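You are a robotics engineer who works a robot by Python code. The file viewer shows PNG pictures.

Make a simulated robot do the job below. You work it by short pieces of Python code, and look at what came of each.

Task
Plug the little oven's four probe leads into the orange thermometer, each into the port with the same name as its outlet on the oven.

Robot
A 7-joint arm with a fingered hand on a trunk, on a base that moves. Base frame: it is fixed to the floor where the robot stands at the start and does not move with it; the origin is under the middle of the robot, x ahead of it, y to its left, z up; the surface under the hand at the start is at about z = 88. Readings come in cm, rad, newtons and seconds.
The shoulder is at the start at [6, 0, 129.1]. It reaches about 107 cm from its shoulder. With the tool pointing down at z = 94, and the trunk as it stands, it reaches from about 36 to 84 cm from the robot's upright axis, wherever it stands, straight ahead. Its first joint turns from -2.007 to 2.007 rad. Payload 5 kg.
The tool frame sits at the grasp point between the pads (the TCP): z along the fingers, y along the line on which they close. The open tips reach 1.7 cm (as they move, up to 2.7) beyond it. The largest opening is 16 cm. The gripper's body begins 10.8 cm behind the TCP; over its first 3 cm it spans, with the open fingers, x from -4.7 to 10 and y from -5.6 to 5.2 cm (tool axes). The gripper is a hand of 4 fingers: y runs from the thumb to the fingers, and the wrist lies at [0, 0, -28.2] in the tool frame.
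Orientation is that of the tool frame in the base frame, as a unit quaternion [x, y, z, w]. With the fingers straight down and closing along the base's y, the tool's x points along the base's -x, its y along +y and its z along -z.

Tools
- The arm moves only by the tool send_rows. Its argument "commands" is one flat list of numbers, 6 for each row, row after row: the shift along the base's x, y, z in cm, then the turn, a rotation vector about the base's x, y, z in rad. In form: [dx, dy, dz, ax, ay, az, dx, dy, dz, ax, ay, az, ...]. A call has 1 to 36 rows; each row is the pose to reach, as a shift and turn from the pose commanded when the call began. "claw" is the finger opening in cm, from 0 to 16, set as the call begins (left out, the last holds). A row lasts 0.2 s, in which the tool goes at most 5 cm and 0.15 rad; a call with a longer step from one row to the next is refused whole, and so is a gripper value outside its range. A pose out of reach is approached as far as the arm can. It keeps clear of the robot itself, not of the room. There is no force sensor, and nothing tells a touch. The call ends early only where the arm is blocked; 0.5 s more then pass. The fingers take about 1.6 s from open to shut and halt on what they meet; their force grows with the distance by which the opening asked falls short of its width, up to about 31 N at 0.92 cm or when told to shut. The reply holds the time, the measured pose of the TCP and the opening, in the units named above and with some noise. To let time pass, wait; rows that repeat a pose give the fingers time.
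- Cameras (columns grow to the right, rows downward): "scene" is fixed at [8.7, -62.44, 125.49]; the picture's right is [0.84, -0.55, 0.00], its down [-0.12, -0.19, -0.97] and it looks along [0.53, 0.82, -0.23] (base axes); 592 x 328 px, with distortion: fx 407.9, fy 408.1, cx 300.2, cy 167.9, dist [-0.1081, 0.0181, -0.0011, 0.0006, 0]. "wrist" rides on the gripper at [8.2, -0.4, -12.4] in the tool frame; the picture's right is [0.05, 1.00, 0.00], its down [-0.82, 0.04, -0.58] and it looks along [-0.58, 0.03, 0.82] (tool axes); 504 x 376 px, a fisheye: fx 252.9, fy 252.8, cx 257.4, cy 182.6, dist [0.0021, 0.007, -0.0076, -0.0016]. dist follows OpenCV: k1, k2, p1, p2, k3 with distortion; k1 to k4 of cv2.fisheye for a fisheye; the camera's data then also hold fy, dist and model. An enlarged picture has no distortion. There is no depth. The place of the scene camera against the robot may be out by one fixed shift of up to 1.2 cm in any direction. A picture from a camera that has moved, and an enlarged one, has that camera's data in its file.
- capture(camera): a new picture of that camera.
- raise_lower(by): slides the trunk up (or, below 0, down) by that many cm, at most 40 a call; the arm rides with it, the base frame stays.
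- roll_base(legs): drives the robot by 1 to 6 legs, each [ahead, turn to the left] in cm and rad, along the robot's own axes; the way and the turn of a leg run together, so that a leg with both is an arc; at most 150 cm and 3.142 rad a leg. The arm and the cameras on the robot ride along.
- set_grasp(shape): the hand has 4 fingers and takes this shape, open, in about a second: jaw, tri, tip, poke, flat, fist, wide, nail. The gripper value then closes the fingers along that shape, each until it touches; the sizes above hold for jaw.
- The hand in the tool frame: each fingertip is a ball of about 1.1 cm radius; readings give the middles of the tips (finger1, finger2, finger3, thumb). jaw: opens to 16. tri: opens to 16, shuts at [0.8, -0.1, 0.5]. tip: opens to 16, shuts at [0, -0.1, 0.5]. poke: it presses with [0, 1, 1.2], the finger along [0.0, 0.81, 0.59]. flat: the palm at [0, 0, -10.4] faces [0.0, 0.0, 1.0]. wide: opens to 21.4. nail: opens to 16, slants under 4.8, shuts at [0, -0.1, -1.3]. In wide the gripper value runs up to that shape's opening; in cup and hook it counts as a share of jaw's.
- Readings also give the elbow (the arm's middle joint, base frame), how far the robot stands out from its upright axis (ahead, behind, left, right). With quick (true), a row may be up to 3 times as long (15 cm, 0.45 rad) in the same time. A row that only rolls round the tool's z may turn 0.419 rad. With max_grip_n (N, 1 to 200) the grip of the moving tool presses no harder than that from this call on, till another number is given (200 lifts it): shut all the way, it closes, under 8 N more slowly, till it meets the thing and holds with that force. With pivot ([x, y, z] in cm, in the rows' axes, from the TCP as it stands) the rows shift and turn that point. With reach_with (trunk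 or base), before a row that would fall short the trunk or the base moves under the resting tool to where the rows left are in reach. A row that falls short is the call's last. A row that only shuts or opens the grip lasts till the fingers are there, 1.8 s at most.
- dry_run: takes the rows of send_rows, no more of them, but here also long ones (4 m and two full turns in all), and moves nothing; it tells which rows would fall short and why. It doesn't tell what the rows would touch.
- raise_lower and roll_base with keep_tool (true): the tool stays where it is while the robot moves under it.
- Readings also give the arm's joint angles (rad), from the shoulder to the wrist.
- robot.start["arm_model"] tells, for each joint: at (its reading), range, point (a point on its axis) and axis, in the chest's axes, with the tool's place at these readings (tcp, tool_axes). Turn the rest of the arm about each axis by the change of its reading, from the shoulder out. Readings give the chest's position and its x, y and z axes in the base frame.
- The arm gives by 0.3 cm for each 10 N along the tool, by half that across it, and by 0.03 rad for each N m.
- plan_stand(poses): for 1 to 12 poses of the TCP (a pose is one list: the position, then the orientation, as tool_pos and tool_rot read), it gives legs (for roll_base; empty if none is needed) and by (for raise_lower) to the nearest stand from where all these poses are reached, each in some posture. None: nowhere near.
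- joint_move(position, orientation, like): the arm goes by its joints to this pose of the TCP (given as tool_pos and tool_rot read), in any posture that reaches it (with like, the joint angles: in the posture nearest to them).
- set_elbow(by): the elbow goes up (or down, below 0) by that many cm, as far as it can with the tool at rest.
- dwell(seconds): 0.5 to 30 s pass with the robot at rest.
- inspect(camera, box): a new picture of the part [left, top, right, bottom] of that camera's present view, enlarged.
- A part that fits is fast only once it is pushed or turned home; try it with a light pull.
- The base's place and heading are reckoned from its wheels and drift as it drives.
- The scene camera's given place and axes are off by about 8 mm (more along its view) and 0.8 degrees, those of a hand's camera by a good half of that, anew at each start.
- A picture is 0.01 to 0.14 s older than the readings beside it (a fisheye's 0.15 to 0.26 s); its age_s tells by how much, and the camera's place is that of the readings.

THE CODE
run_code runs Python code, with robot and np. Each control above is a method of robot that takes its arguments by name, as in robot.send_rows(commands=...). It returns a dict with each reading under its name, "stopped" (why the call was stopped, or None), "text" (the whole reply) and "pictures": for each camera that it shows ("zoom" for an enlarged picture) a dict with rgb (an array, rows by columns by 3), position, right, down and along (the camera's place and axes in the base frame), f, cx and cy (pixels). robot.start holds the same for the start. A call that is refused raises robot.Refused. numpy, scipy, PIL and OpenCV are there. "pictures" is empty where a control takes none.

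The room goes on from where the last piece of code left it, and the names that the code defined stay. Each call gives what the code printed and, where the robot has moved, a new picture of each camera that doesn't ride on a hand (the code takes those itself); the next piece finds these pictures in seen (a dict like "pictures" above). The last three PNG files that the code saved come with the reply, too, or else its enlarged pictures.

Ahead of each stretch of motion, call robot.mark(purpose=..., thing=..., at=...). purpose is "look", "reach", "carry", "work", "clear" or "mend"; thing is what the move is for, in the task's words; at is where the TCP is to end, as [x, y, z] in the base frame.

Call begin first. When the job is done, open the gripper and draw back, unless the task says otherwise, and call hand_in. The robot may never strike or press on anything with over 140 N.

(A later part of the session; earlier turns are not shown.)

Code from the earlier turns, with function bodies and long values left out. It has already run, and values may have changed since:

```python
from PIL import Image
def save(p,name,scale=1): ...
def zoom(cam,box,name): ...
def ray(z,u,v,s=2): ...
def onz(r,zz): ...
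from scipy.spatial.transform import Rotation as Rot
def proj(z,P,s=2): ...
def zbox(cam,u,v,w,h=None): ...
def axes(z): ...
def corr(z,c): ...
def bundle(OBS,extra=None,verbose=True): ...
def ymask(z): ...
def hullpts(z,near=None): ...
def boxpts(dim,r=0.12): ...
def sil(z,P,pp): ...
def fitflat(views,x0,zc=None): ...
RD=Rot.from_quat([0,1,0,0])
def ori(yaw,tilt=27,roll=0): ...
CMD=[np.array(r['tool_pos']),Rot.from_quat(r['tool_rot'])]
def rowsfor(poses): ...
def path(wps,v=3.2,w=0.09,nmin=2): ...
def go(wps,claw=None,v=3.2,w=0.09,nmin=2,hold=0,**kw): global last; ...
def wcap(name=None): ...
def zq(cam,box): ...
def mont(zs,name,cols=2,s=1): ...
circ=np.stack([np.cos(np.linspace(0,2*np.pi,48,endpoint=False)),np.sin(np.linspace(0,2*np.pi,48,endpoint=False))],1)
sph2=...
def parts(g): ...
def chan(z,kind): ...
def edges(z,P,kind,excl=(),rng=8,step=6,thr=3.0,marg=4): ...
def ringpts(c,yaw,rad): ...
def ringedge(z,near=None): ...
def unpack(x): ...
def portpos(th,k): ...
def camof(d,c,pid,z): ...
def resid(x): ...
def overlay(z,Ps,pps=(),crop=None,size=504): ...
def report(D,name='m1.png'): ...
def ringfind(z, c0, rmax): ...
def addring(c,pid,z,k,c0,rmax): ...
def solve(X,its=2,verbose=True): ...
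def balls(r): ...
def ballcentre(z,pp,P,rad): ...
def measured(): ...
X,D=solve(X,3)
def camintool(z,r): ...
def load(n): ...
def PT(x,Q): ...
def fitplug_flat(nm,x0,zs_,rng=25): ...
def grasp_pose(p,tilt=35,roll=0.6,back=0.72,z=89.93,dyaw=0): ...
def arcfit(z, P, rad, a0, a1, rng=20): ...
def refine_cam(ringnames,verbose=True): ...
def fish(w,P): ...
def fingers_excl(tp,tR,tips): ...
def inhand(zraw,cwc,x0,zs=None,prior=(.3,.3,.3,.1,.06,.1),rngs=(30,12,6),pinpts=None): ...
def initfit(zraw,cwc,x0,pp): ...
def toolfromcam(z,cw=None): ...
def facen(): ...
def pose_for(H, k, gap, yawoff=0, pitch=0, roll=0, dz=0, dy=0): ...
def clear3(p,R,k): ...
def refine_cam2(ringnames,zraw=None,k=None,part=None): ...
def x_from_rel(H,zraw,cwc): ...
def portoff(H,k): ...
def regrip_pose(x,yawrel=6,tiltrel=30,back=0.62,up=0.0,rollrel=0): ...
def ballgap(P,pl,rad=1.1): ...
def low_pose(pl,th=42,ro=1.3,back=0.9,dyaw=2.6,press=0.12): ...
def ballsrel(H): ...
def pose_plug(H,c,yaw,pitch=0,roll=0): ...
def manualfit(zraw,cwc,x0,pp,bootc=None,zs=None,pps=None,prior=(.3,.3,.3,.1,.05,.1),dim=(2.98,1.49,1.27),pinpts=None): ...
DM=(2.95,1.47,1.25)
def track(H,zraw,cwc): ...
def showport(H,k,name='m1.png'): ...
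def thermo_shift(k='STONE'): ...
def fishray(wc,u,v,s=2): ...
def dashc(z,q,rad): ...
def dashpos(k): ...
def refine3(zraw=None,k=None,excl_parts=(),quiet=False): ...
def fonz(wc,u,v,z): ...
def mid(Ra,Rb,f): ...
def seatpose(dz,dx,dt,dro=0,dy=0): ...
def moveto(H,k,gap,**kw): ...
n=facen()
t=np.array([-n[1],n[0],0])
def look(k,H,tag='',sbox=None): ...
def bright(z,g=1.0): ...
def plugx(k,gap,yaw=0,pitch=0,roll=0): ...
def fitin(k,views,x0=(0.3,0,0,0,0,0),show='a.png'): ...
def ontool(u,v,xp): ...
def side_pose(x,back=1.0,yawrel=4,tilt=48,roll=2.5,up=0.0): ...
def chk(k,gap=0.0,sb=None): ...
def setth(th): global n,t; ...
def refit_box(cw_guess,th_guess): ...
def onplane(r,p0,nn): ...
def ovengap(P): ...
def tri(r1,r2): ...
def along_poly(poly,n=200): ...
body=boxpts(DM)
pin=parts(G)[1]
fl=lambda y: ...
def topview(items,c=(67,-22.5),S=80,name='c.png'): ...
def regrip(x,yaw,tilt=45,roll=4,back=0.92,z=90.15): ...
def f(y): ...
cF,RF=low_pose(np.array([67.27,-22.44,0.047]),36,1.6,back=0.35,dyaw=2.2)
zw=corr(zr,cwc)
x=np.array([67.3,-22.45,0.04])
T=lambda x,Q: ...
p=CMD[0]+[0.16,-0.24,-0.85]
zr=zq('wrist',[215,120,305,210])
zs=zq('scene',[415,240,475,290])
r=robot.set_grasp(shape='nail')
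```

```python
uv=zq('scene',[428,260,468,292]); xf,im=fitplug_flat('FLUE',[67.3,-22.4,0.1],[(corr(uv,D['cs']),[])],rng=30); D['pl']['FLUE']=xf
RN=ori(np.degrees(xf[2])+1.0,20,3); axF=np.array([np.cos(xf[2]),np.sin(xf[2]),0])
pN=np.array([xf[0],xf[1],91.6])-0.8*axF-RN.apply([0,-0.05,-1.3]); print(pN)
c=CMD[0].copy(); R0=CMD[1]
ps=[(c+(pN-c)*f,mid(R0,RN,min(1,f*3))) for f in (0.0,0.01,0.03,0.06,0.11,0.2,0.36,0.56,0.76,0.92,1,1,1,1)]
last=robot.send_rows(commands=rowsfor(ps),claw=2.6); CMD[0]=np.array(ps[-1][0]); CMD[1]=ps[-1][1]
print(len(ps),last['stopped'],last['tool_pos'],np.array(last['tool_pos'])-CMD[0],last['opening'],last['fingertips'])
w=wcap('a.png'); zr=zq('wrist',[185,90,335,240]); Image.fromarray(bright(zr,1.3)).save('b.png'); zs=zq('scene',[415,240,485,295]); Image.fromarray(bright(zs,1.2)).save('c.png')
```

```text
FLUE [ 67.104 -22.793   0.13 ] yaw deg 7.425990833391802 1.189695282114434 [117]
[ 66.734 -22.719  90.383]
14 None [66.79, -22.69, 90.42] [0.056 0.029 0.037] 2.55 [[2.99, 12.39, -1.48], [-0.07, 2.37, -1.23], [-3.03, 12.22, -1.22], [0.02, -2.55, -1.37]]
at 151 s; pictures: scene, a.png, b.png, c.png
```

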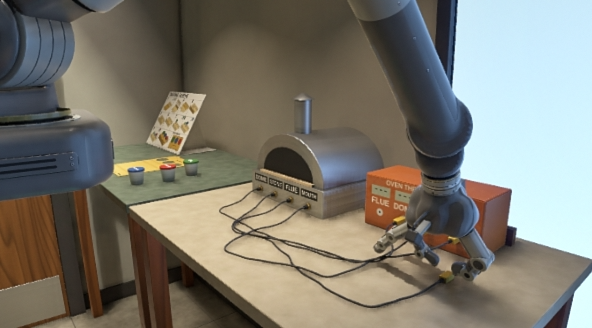

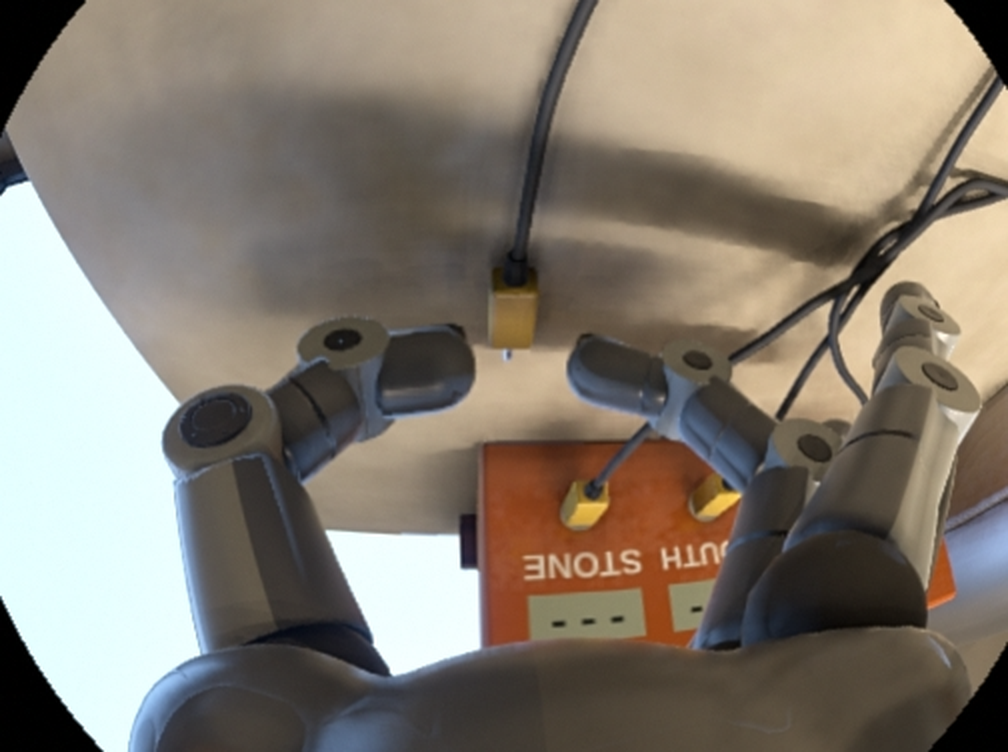

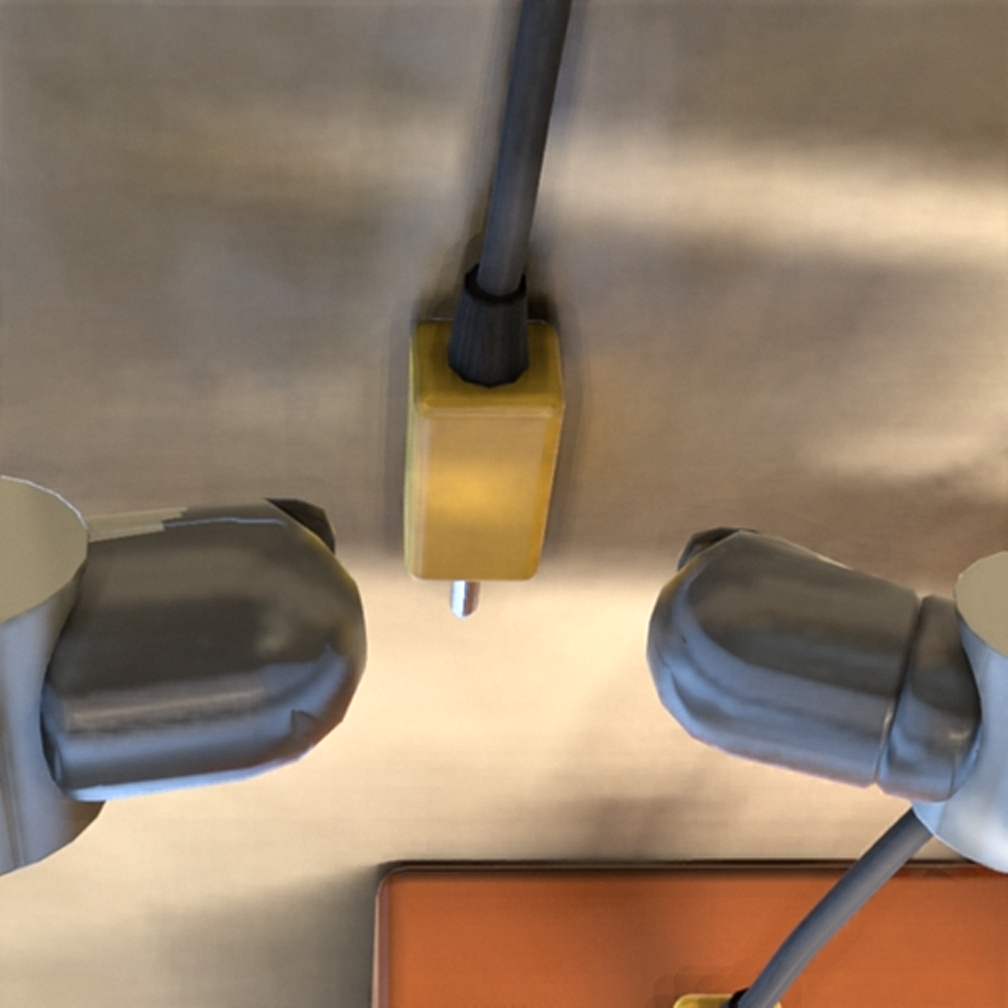

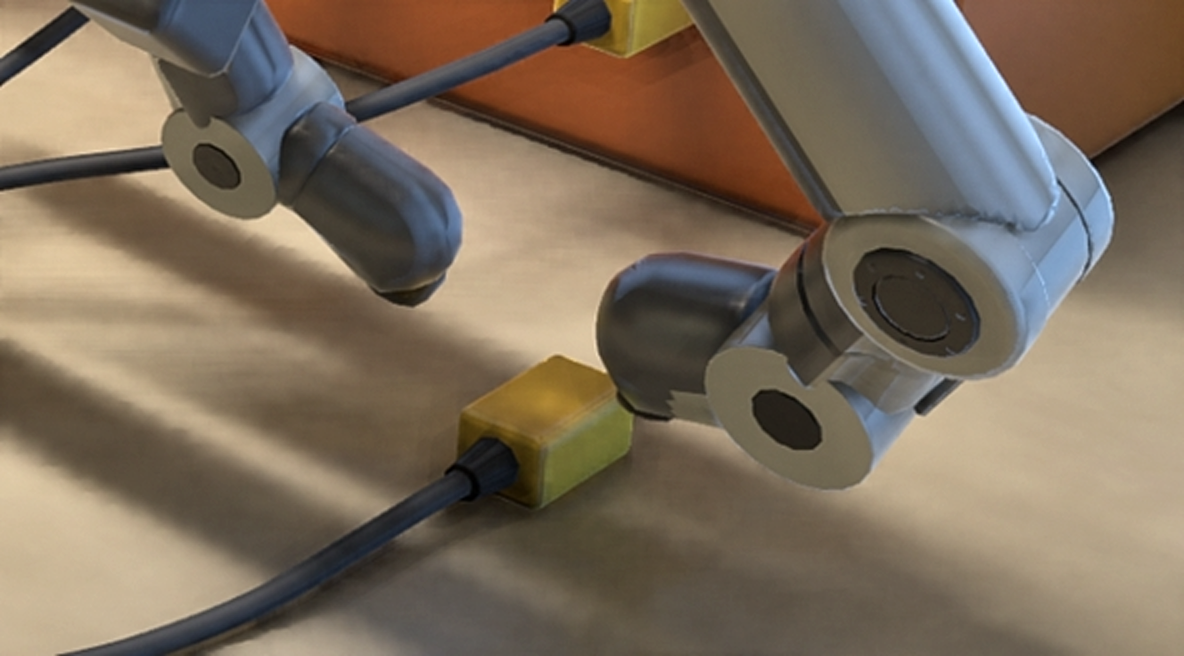

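```python
cwc=refine3(); wc=corr(w,cwc); zw=corr(zr,cwc); zsc=corr(zs,D['cs']); tp,tR=toolfromcam(wc); print(tp-CMD[0])
T_=lambda P:tR.inv().apply(P-tp)
for nm,a,b in [('thumb DIP',fishray(wc,342,340),ray(zsc,787,420)),('thumb PIP',fishray(wc,217,419),ray(zsc,915,301)),('f2 DIP',fishray(wc,697,360),ray(zsc,217,167))]:
    P,e=tri(a,b); print(nm,T_(P).round(2),round(e,2))
zt=zq('wrist',[140,140,250,220]); Image.fromarray(bright(zt,1.5)).save('a.png')
zs3=zq('scene',[430,250,478,288]); Image.fromarray(bright(zs3,1.6)).save('b.png')
circ3=lambda c,r:np.c_[np.full(48,c[0]),c[1]+r*circ[:,0],c[2]+r*circ[:,1]]
B=[tp+tR.apply(np.array(last['fingertips'][i])+sph2*r) for i,r in ((1,1.1),(3,1.1))]
mont([overlay(zw,B)[300:850,:],overlay(zsc,B)[:550,100:1108]],'c.png',cols=1)
```

```text
cam dp [-0.034 -0.113 -0.031  0.    -0.001 -0.001] dashes 4 [0.01 0.   0.   0.  ] [('MOUTH', 50, 0.61), ('STONE', 48, 0.46)]
[-0.039 -0.009 -0.03 ]
thumb DIP [ 1.28 -4.83 -2.05] 0.03
thumb PIP [ 1.45 -6.83 -5.64] 0.02
f2 DIP [ 1.02  4.85 -1.93] 0.03
at 151 s; pictures: a.png, b.png, c.png
```

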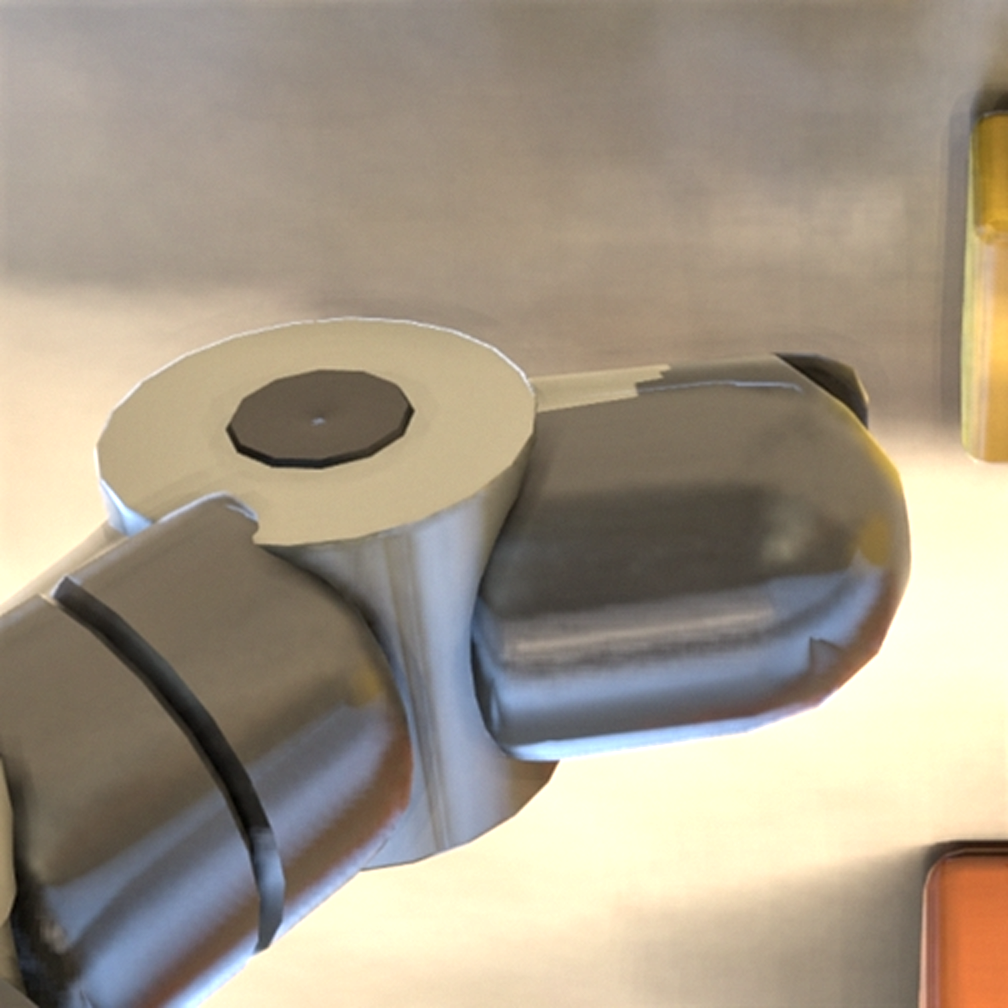

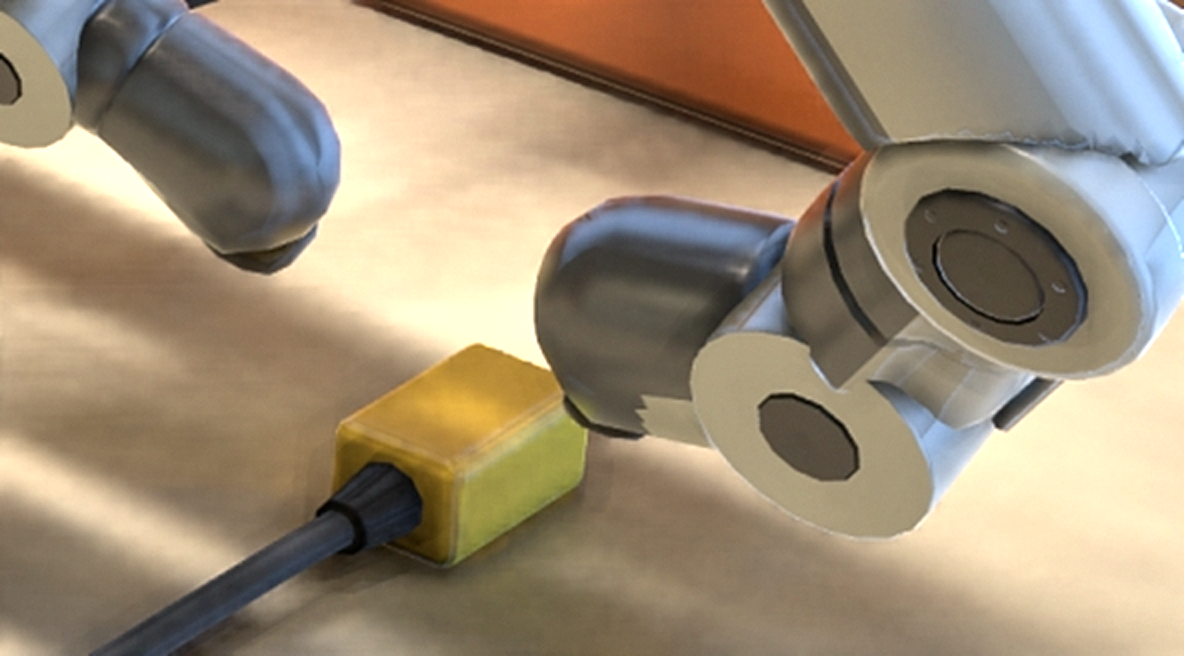

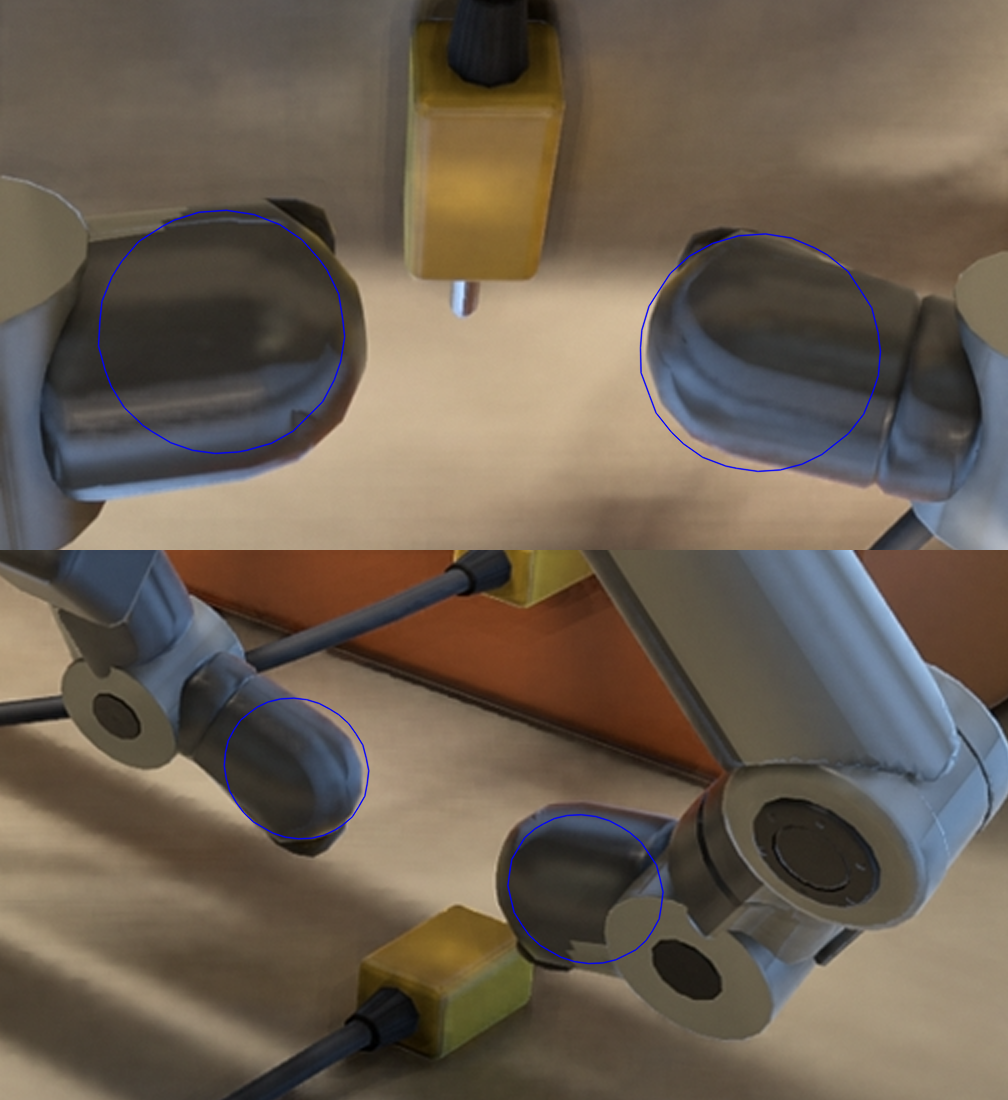

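```python
zr=zq('wrist',[222,122,292,192]); zw=corr(zr,cwc); Image.fromarray(bright(zr,1.4)).save('a.png')
x,im=fitplug_flat('FLUE',xf,[(zw,[]),(corr(zs3,D['cs']),[tp+tR.apply(np.array(last['fingertips'][3])+sph2*1.4)])],rng=15); mont(im,'b.png')
Rz=Rot.from_euler('z',x[2])
for i in (3,1): print(i,Rz.inv().apply(tp+tR.apply(last['fingertips'][i])-[x[0],x[1],88.605]))
print(np.degrees((tR*RD.inv()).as_euler('ZXY')))
```

```text
FLUE [ 67.123 -22.818   0.127] yaw deg 7.292268259630103 1.9321962526591652 [237, 73]
3 [-0.848 -2.478  2.895]
1 [-0.819  2.443  3.046]
[  8.502   2.931 -20.121]
at 151 s; pictures: a.png, b.png
```

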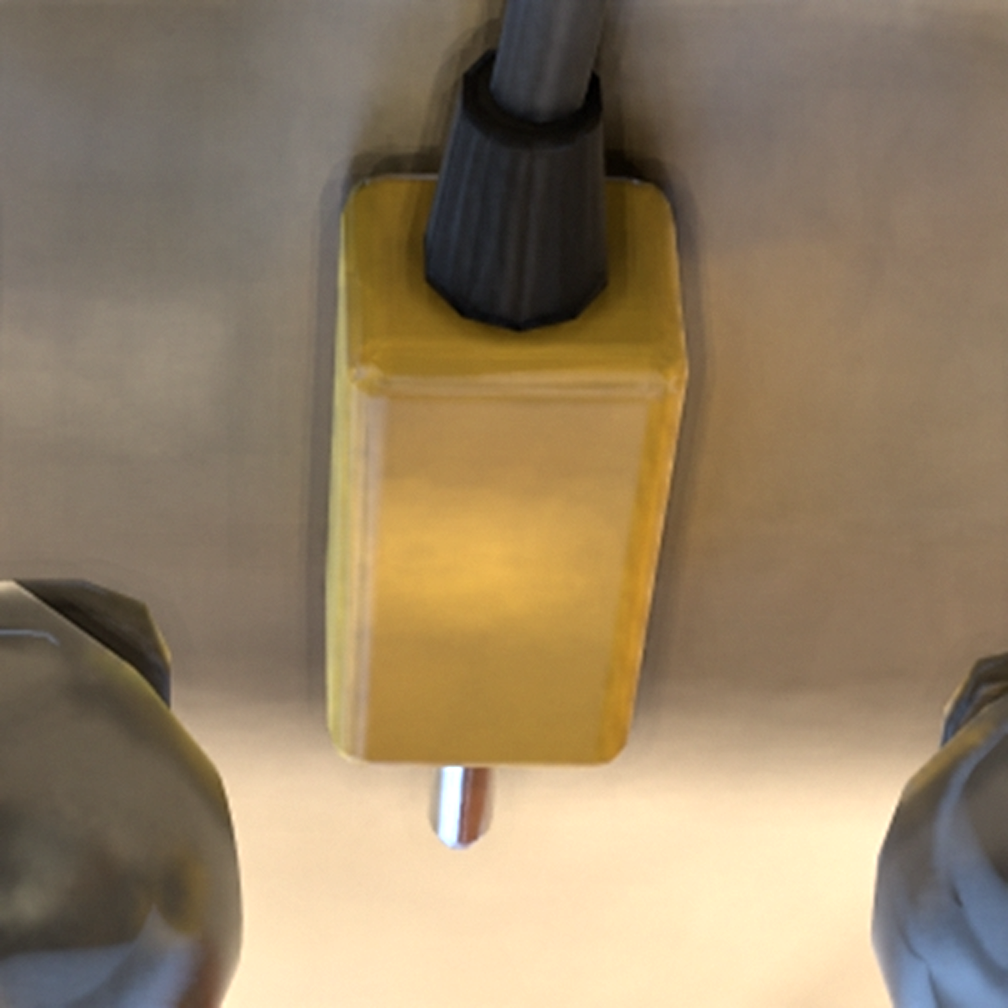

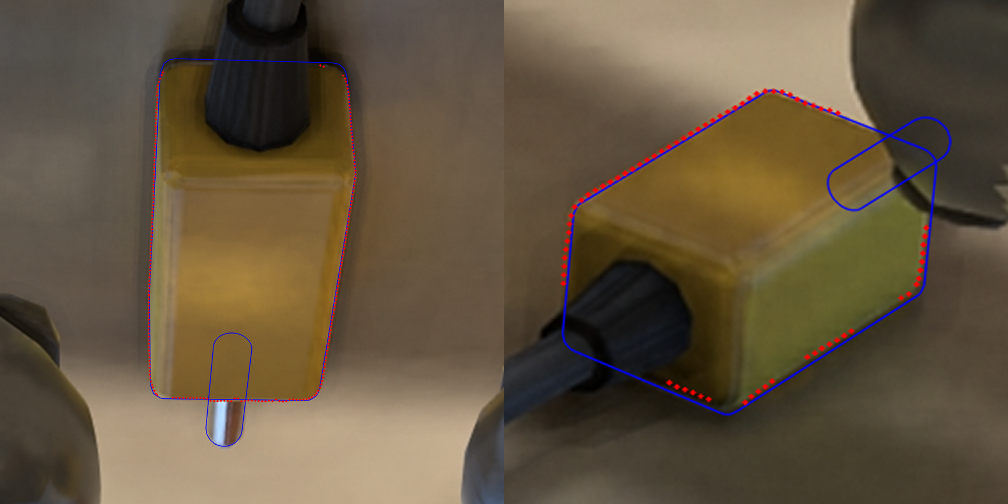

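```python
D['pl']['FLUE']=x.copy(); pcN=np.array([0,-0.1,-1.3])
R1=ori(np.degrees(x[2])+1.0,18,3.4); q=CMD[0]+CMD[1].apply(pcN)+[0.02,-0.14,0]
robot.mark(purpose='reach',thing='FLUE plug',at=[float(v) for v in q+[0,0,-2.45]-R1.apply(pcN)])
go([(q+[0,0,-1.3]-R1.apply(pcN),R1),(q+[0,0,-2.45]-R1.apply(pcN),R1)],v=0.7,hold=1)
def relballs(box=[210,125,310,225],name='a.png'):
    zr=zq('wrist',box); cwc=refine3(quiet=True); zw=corr(zr,cwc); tp,tR=toolfromcam(zw); x=D['pl']['FLUE']; Rz=Rot.from_euler('z',x[2])
    print('vs cmd',tp-CMD[0],np.degrees((tR*CMD[1].inv()).as_rotvec()),[Rz.inv().apply(tp+tR.apply(last['fingertips'][i])-[x[0],x[1],88.605]).round(2) for i in (3,1)],'f1',(tp+tR.apply(last['fingertips'][0])).round(2))
    Image.fromarray(np.clip(overlay(zw,[T(x,body)]).astype(float)*1.3,0,255).astype(np.uint8)).save(name); return zr,cwc
zr,cwc=relballs(); Image.fromarray(bright(zq('scene',[420,252,480,298]),1.4)).save('b.png')
```

```text
7 rows t 152.5 stopped None pos [66.86, -22.79, 88.1] err [0.15  0.067 0.181] roterr deg [ 0.213 -0.225 -0.182] open 2.62 tips [[3.02, 12.47, -1.54], [-0.07, 2.37, -1.23], [-2.95, 12.25, -1.23], [0.0, -2.46, -1.42]]
vs cmd [ 0.072 -0.145  0.143] [ 0.246 -0.218 -0.083] [array([-0.76, -2.69,  0.65]), array([-0.72,  2.15,  0.79])] f1 [ 61.69 -11.2   89.36]
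at 152 s; pictures: scene, a.png, b.png
```

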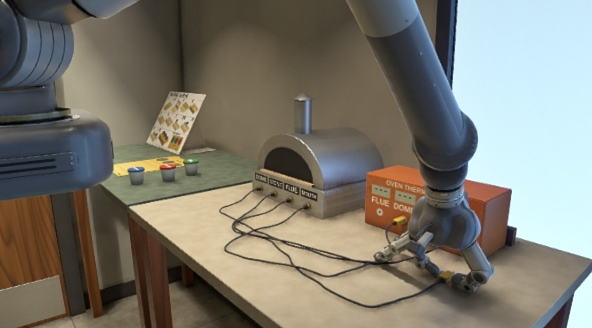

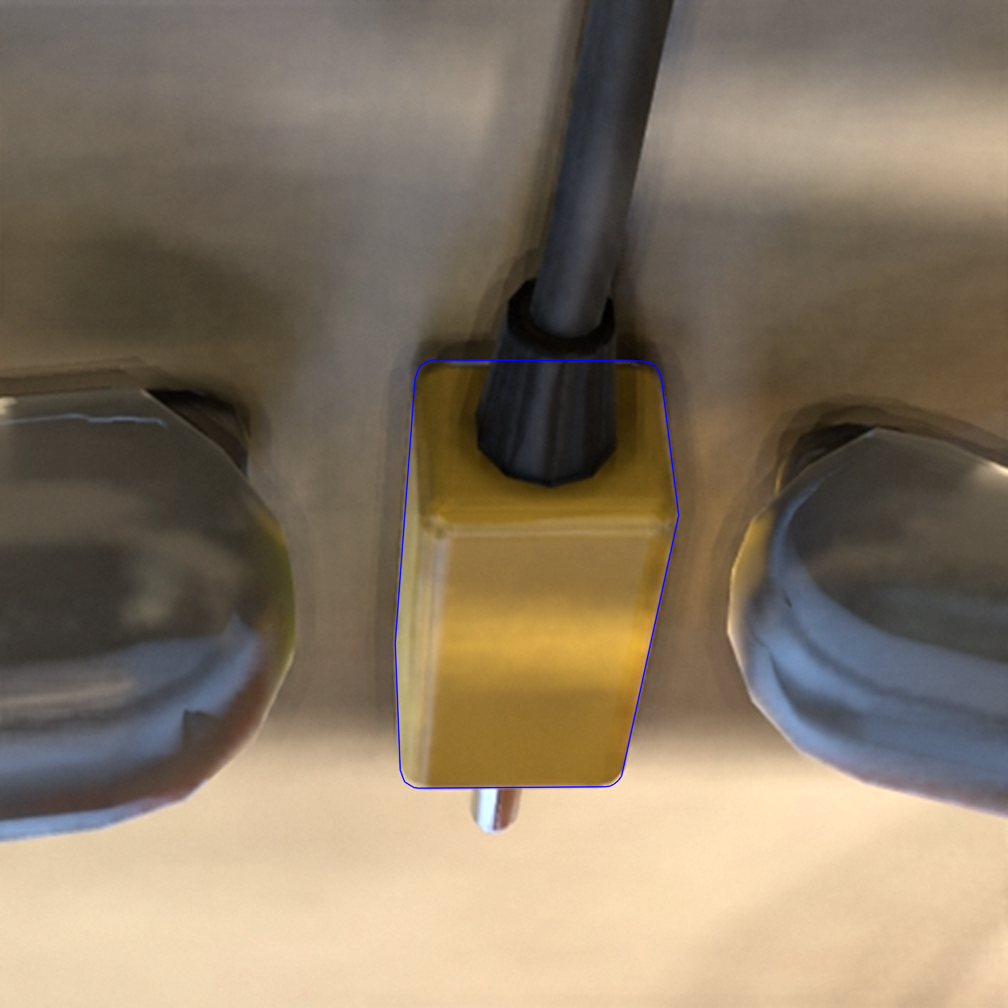

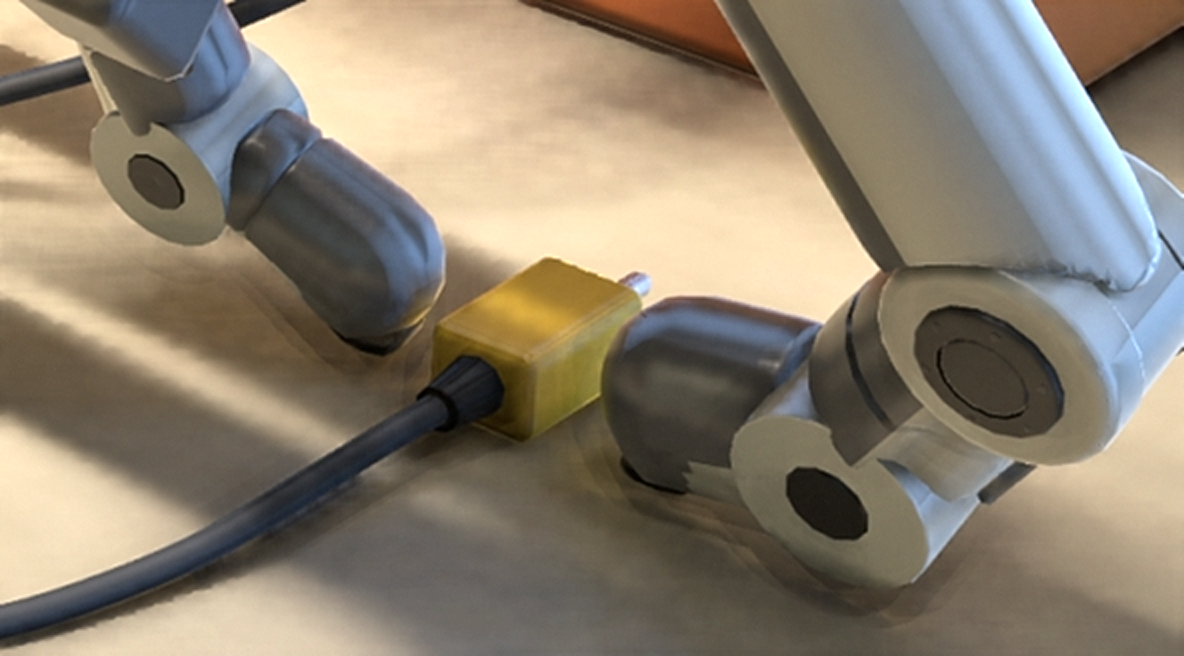

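```python
go([(CMD[0]+[0,0.1,0],R1)],claw=0.8,max_grip_n=5,nmin=1,hold=3)
zr0=zq('wrist',[210,125,310,225]); Image.fromarray(bright(zr0,1.3)).save('a.png')
robot.mark(purpose='carry',thing='FLUE plug',at=[71.0,2.2,91.6])
go([(CMD[0]+[0,0,1.1],R1),(CMD[0]+[0,0,2.8],R1)],v=0.75,hold=2)
zr=zq('wrist',[210,125,310,225]); Image.fromarray(bright(zr,1.3)).save('b.png')
zs=zq('scene',[418,242,478,288]); Image.fromarray(bright(zs,1.3)).save('c.png')
```

```text
4 rows t 154.4 stopped None pos [66.7, -22.66, 88.21] err [-0.01   0.097  0.291] roterr deg [ 1.241  0.192 -0.235] open 1.09 tips [[2.95, 12.06, -1.08], [0.07, 1.29, -1.25], [-3.02, 11.08, -0.26], [-0.1, -2.05, -1.42]]
8 rows t 156.1 stopped None pos [66.65, -22.62, 90.69] err [-0.06   0.137 -0.029] roterr deg [-0.02  -0.127 -0.212] open 1.01 tips [[3.03, 10.96, -0.27], [0.01, 1.45, -1.15], [-3.02, 11.08, -0.26], [-0.1, -2.05, -1.42]]
at 156 s; pictures: scene, a.png, b.png, c.png
```

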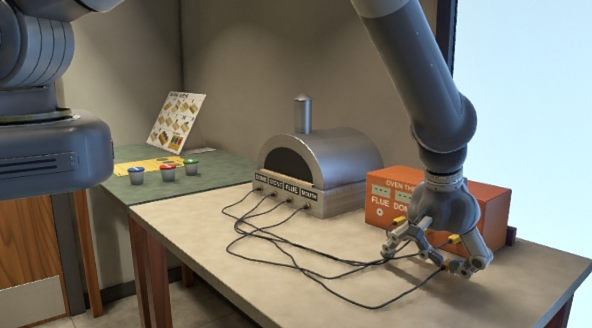

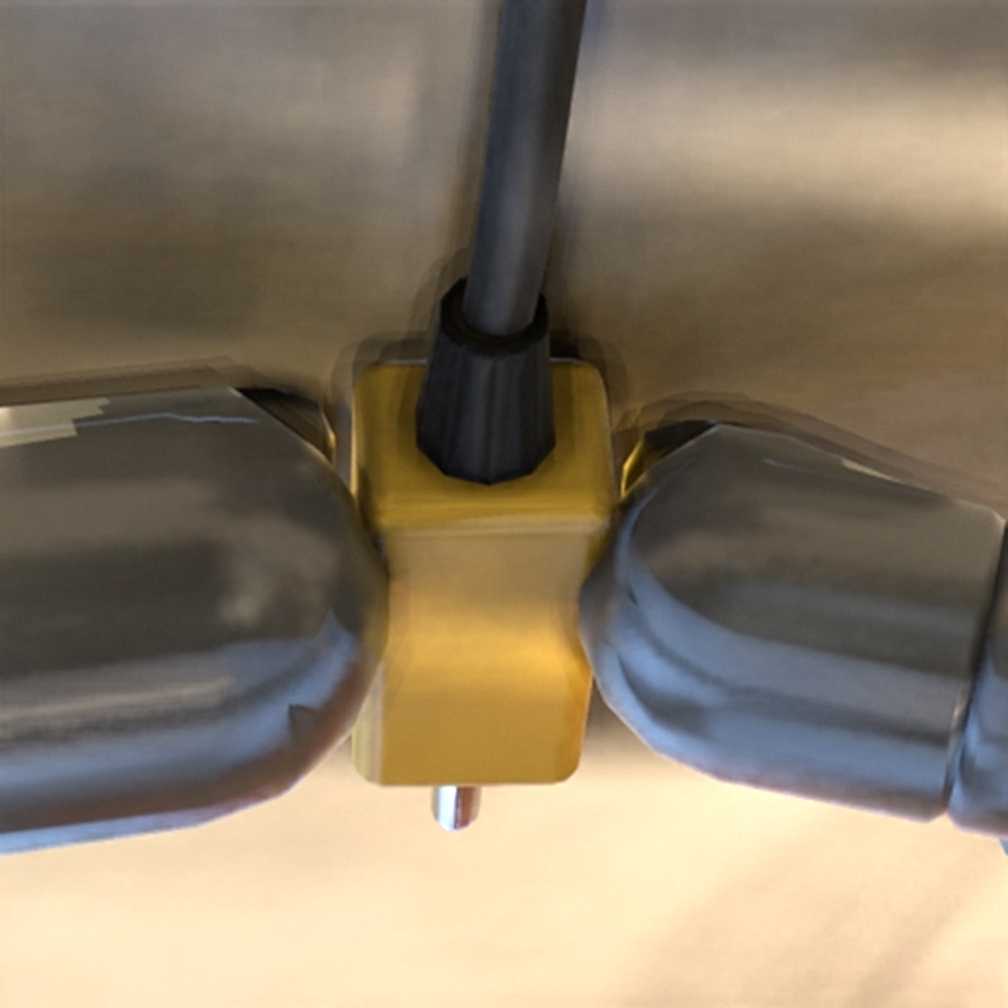

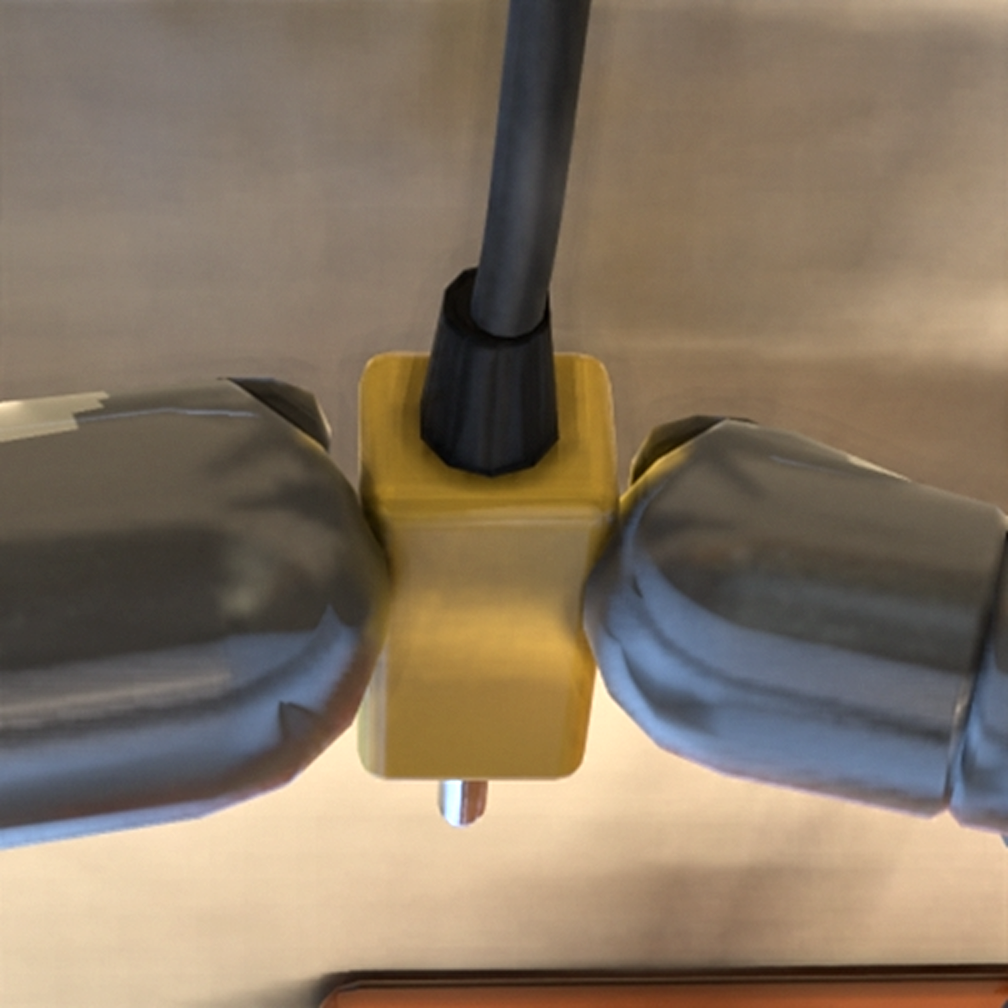

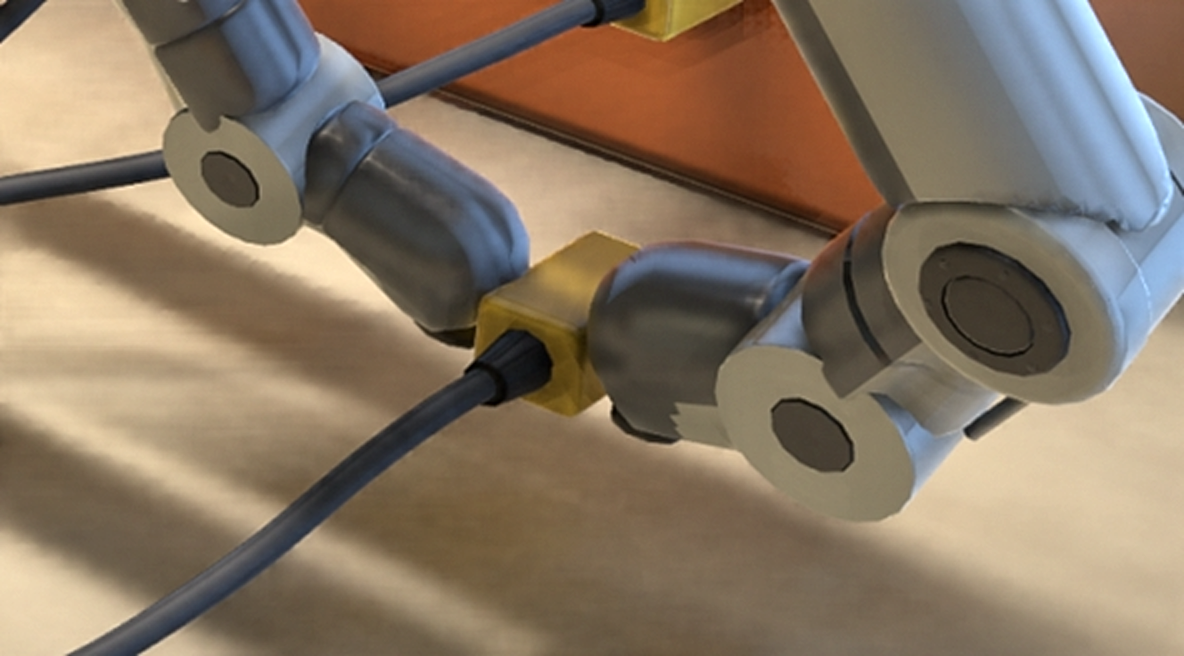

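```python
cwc=refine3()
pp=[(390,352),(420,352),(580,353),(610,385),(616,470),(360,385),(358,470),(359,750),(385,779),(470,779),(560,778),(587,740),(594,680),(366,362),(603,361),(366,770),(579,769)]
pps=[(480,305),(476,340),(490,293),(550,256),(590,232),(625,237),(540,406),(570,416),(595,402)]
H=manualfit(zr,cwc,[67.05,-22.7,91.2,0.127,0,0],pp,bootc=[(489,425),(497,315)],zs=corr(zs,D['cs']),pps=pps,dim=DM,pinpts=[(439,795),(487,795),(462,826)]); ballsrel(H)
mont([H['ims'][0][230:880,200:850],H['ims'][1][0:650,250:900]],'a.png')
for yo,ro in [(0,0),(0,3)]:
    pE,RE=pose_for(H,'FLUE',-1.39,yawoff=yo,roll=ro); print(pE,np.degrees((RE*RD.inv()).as_euler('ZXY')))
    rel=lambda q:(np.array([n,t,[0,0,1]])@(pE+RE.apply(q)-portpos(D['th'],'FLUE'))).round(2)
    for nm,q in [('palm',[-5,0,-10.4]),('f3 MCP',[-4.3,4.3,-10]),('f3 drawn',[-3,9.5,0.5]),('f1 drawn',[3,9.5,0.5]),('f3 out',[-3,12.5,-1.45]),('f1 out',[3,12.5,-1.45]),('thumb PIP',[1.5,-6.8,-5.6]),('thumb DIP',[0,-4.3,-2.05])]: print('  ',nm,rel(q))
w=wcap('b.png'); save(zq('scene',[370,150,500,290]),'c.png',2)
```

```text
cam dp [-0.139 -0.215 -0.086  0.    -0.    -0.001] dashes 3 [0. 0. 0.] [('MOUTH', 54, 0.43), ('STONE', 48, 0.52)]
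plug [ 66.99  -22.904  91.008] yaw,pitch,roll [ 8.897 -0.084  0.657] +- [0.114 0.269 0.393] res [ 0.  0. -1.  1. -0.  1.  2.  1. -1.  0. -0.  1. -1. -1. -1. -2. -1.  0. -1. -0.  1. -0.  1.  1.  1.  1. -1. -1. -2.  3.  1. -0. -2. -0. -1. -1.  0.
 -0.  0.  0.  1.  2.] tip [ 69.82  -22.461  91.012]
tool by vision [ 66.566 -22.816  90.562] vs cmd [-0.145 -0.06  -0.157] [ 0.024 -0.187 -0.039]
in tool [-0.528 -0.121 -0.304] [179.33  -18.141 177.47 ] tip in tool [-3.251 -0.089  0.588]
thumb, finger in plug frame [-0.776 -1.963  0.834] [-0.757  1.547  0.711]
[72.972  2.658 91.686] [  6.635   2.738 -18.111]
   palm [-0.37 -0.42 10.98]
   f3 MCP [-0.86  3.91 10.59]
   f3 drawn [1.23 9.58 0.46]
   f1 drawn [-4.47  9.73 -1.4 ]
   f3 out [ 0.66 12.49  2.46]
   f1 out [-5.04 12.65  0.6 ]
   thumb PIP [-5.13 -6.84  4.08]
   thumb DIP [-2.57 -4.23  1.29]
[72.97   2.681 91.695] [  6.632   5.738 -18.078]
   palm [-0.37 -0.99 10.94]
   f3 MCP [-0.86  3.35 10.78]
   f3 drawn [1.23 9.54 0.96]
   f1 drawn [-4.47  9.79 -0.89]
   f3 out [ 0.66 12.35  3.11]
   f1 out [-5.04 12.6   1.26]
   thumb PIP [-5.13 -7.05  3.72]
   thumb DIP [-2.57 -4.3   1.07]
at 156 s; pictures: a.png, b.png, c.png
```

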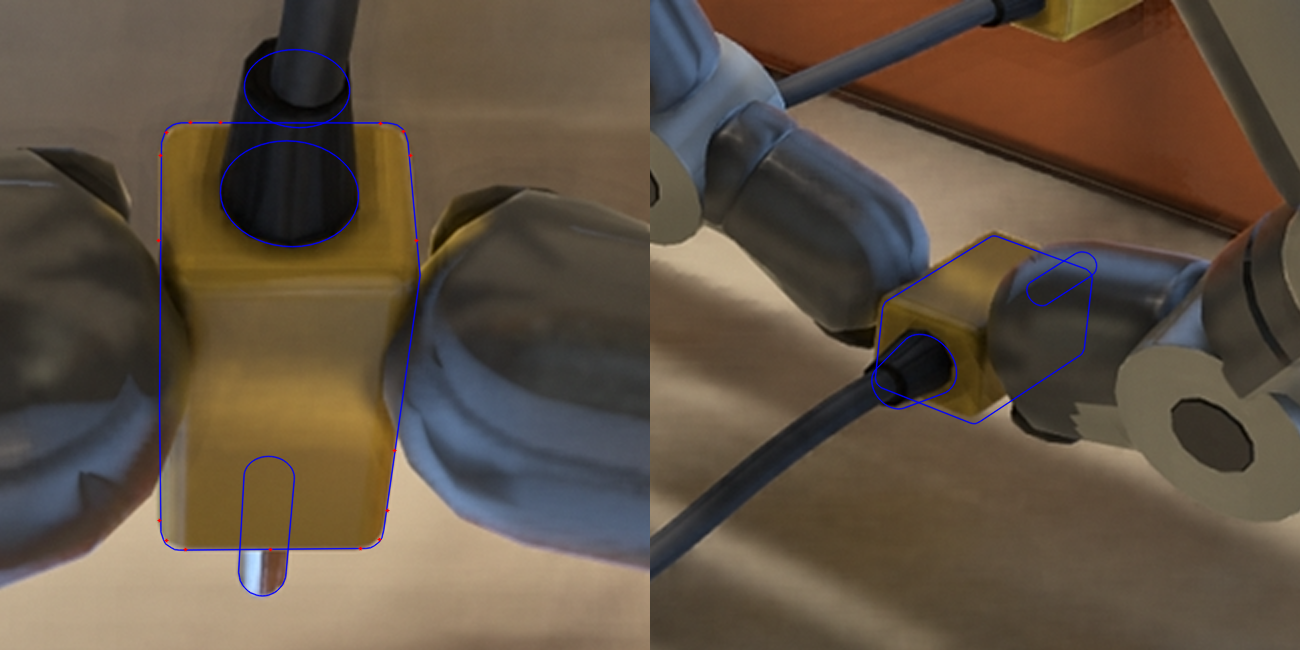

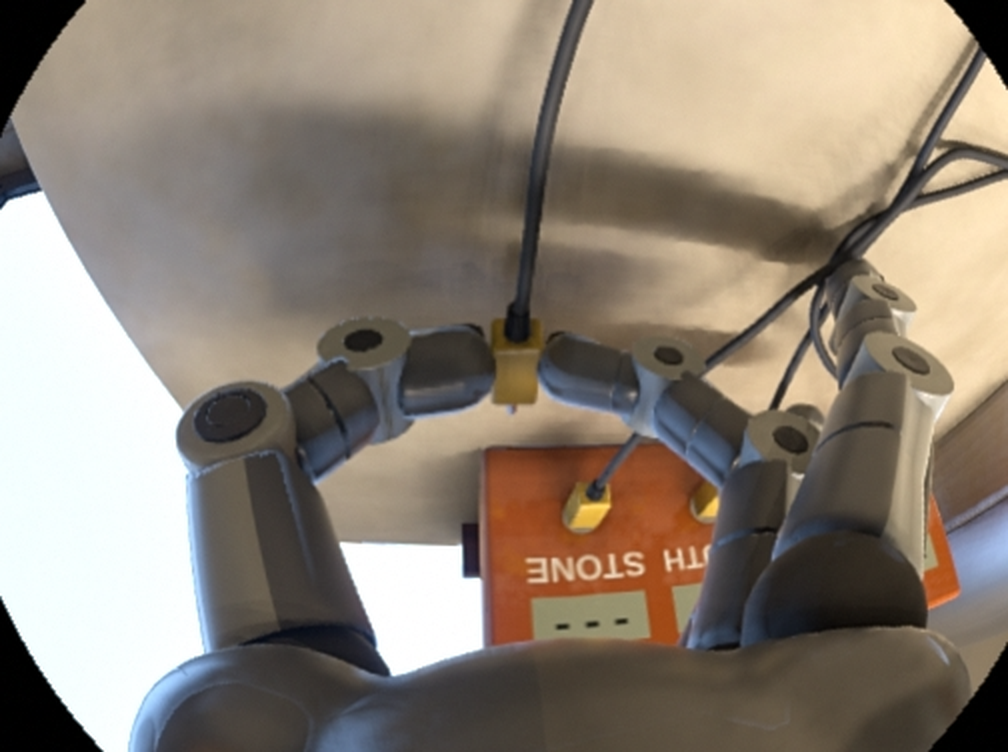

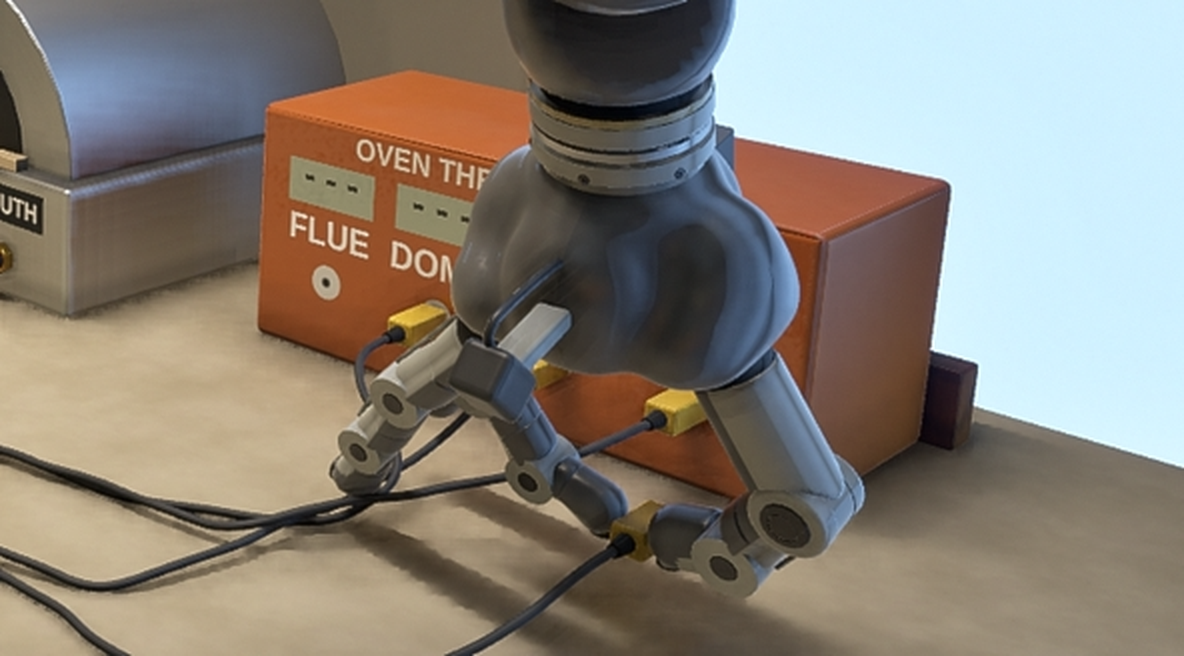

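```python
c=CMD[0].copy(); R0=CMD[1]
pA,RA=pose_for(H,'FLUE',1.6,yawoff=0,roll=2); pA=pA+[0.03,0.0,0.12]; Rm=ori(14,18,5)
wps=[(c+[-0.1,0.1,1.9],R0),(np.array([66.0,-19.0,93.6]),mid(R0,Rm,0.4)),(np.array([65.6,-10.0,93.9]),Rm),(np.array([66.6,-0.8,92.9]),mid(Rm,RA,0.5)),(pA-1.2*n+[0,0,0.1],RA),(pA,RA)]
for p,R in wps: print(p.round(1),'f1',(p+R.apply([3,10,0.2])).round(1),'f3',(p+R.apply([-3,10,0.2])).round(1))
robot.mark(purpose='carry',thing='FLUE plug',at=[float(v) for v in pA])
go(wps,v=2.4,w=0.09,claw=0,max_grip_n=12,hold=3)
zr=zq('wrist',[210,125,310,225]); Image.fromarray(bright(zr,1.2)).save('b.png')
zs=zq('scene',[340,190,400,236]); Image.fromarray(bright(zs,1.2)).save('c.png')
w=wcap('a.png')
```

```text
[ 66.6 -22.7  92.6] f1 [ 62.4 -13.1  92.1] f3 [ 68.1 -12.4  93.9]
[ 66.  -19.   93.6] f1 [61.4 -9.6 93.2] f3 [67.  -8.7 95. ]
[ 65.6 -10.   93.9] f1 [60.5 -0.9 93.7] f3 [66.   0.3 95.5]
[66.6 -0.8 92.9] f1 [62.1  8.6 92.6] f3 [67.7  9.5 94.5]
[68.8  2.1 91.9] f1 [64.9 11.8 91.6] f3 [70.6 12.3 93.5]
[70.   2.3 91.8] f1 [66.1 12.  91.5] f3 [71.8 12.5 93.4]
20 rows t 160.2 stopped None pos [70.08, 2.36, 91.69] err [ 0.045  0.065 -0.122] roterr deg [ 0.034 -0.067 -0.065] open 0.97 tips [[2.96, 9.68, 0.32], [0.03, 1.46, -1.12], [-3.04, 9.77, 0.28], [-0.1, -2.05, -1.42]]
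at 160 s; pictures: scene, b.png, c.png, a.png
```

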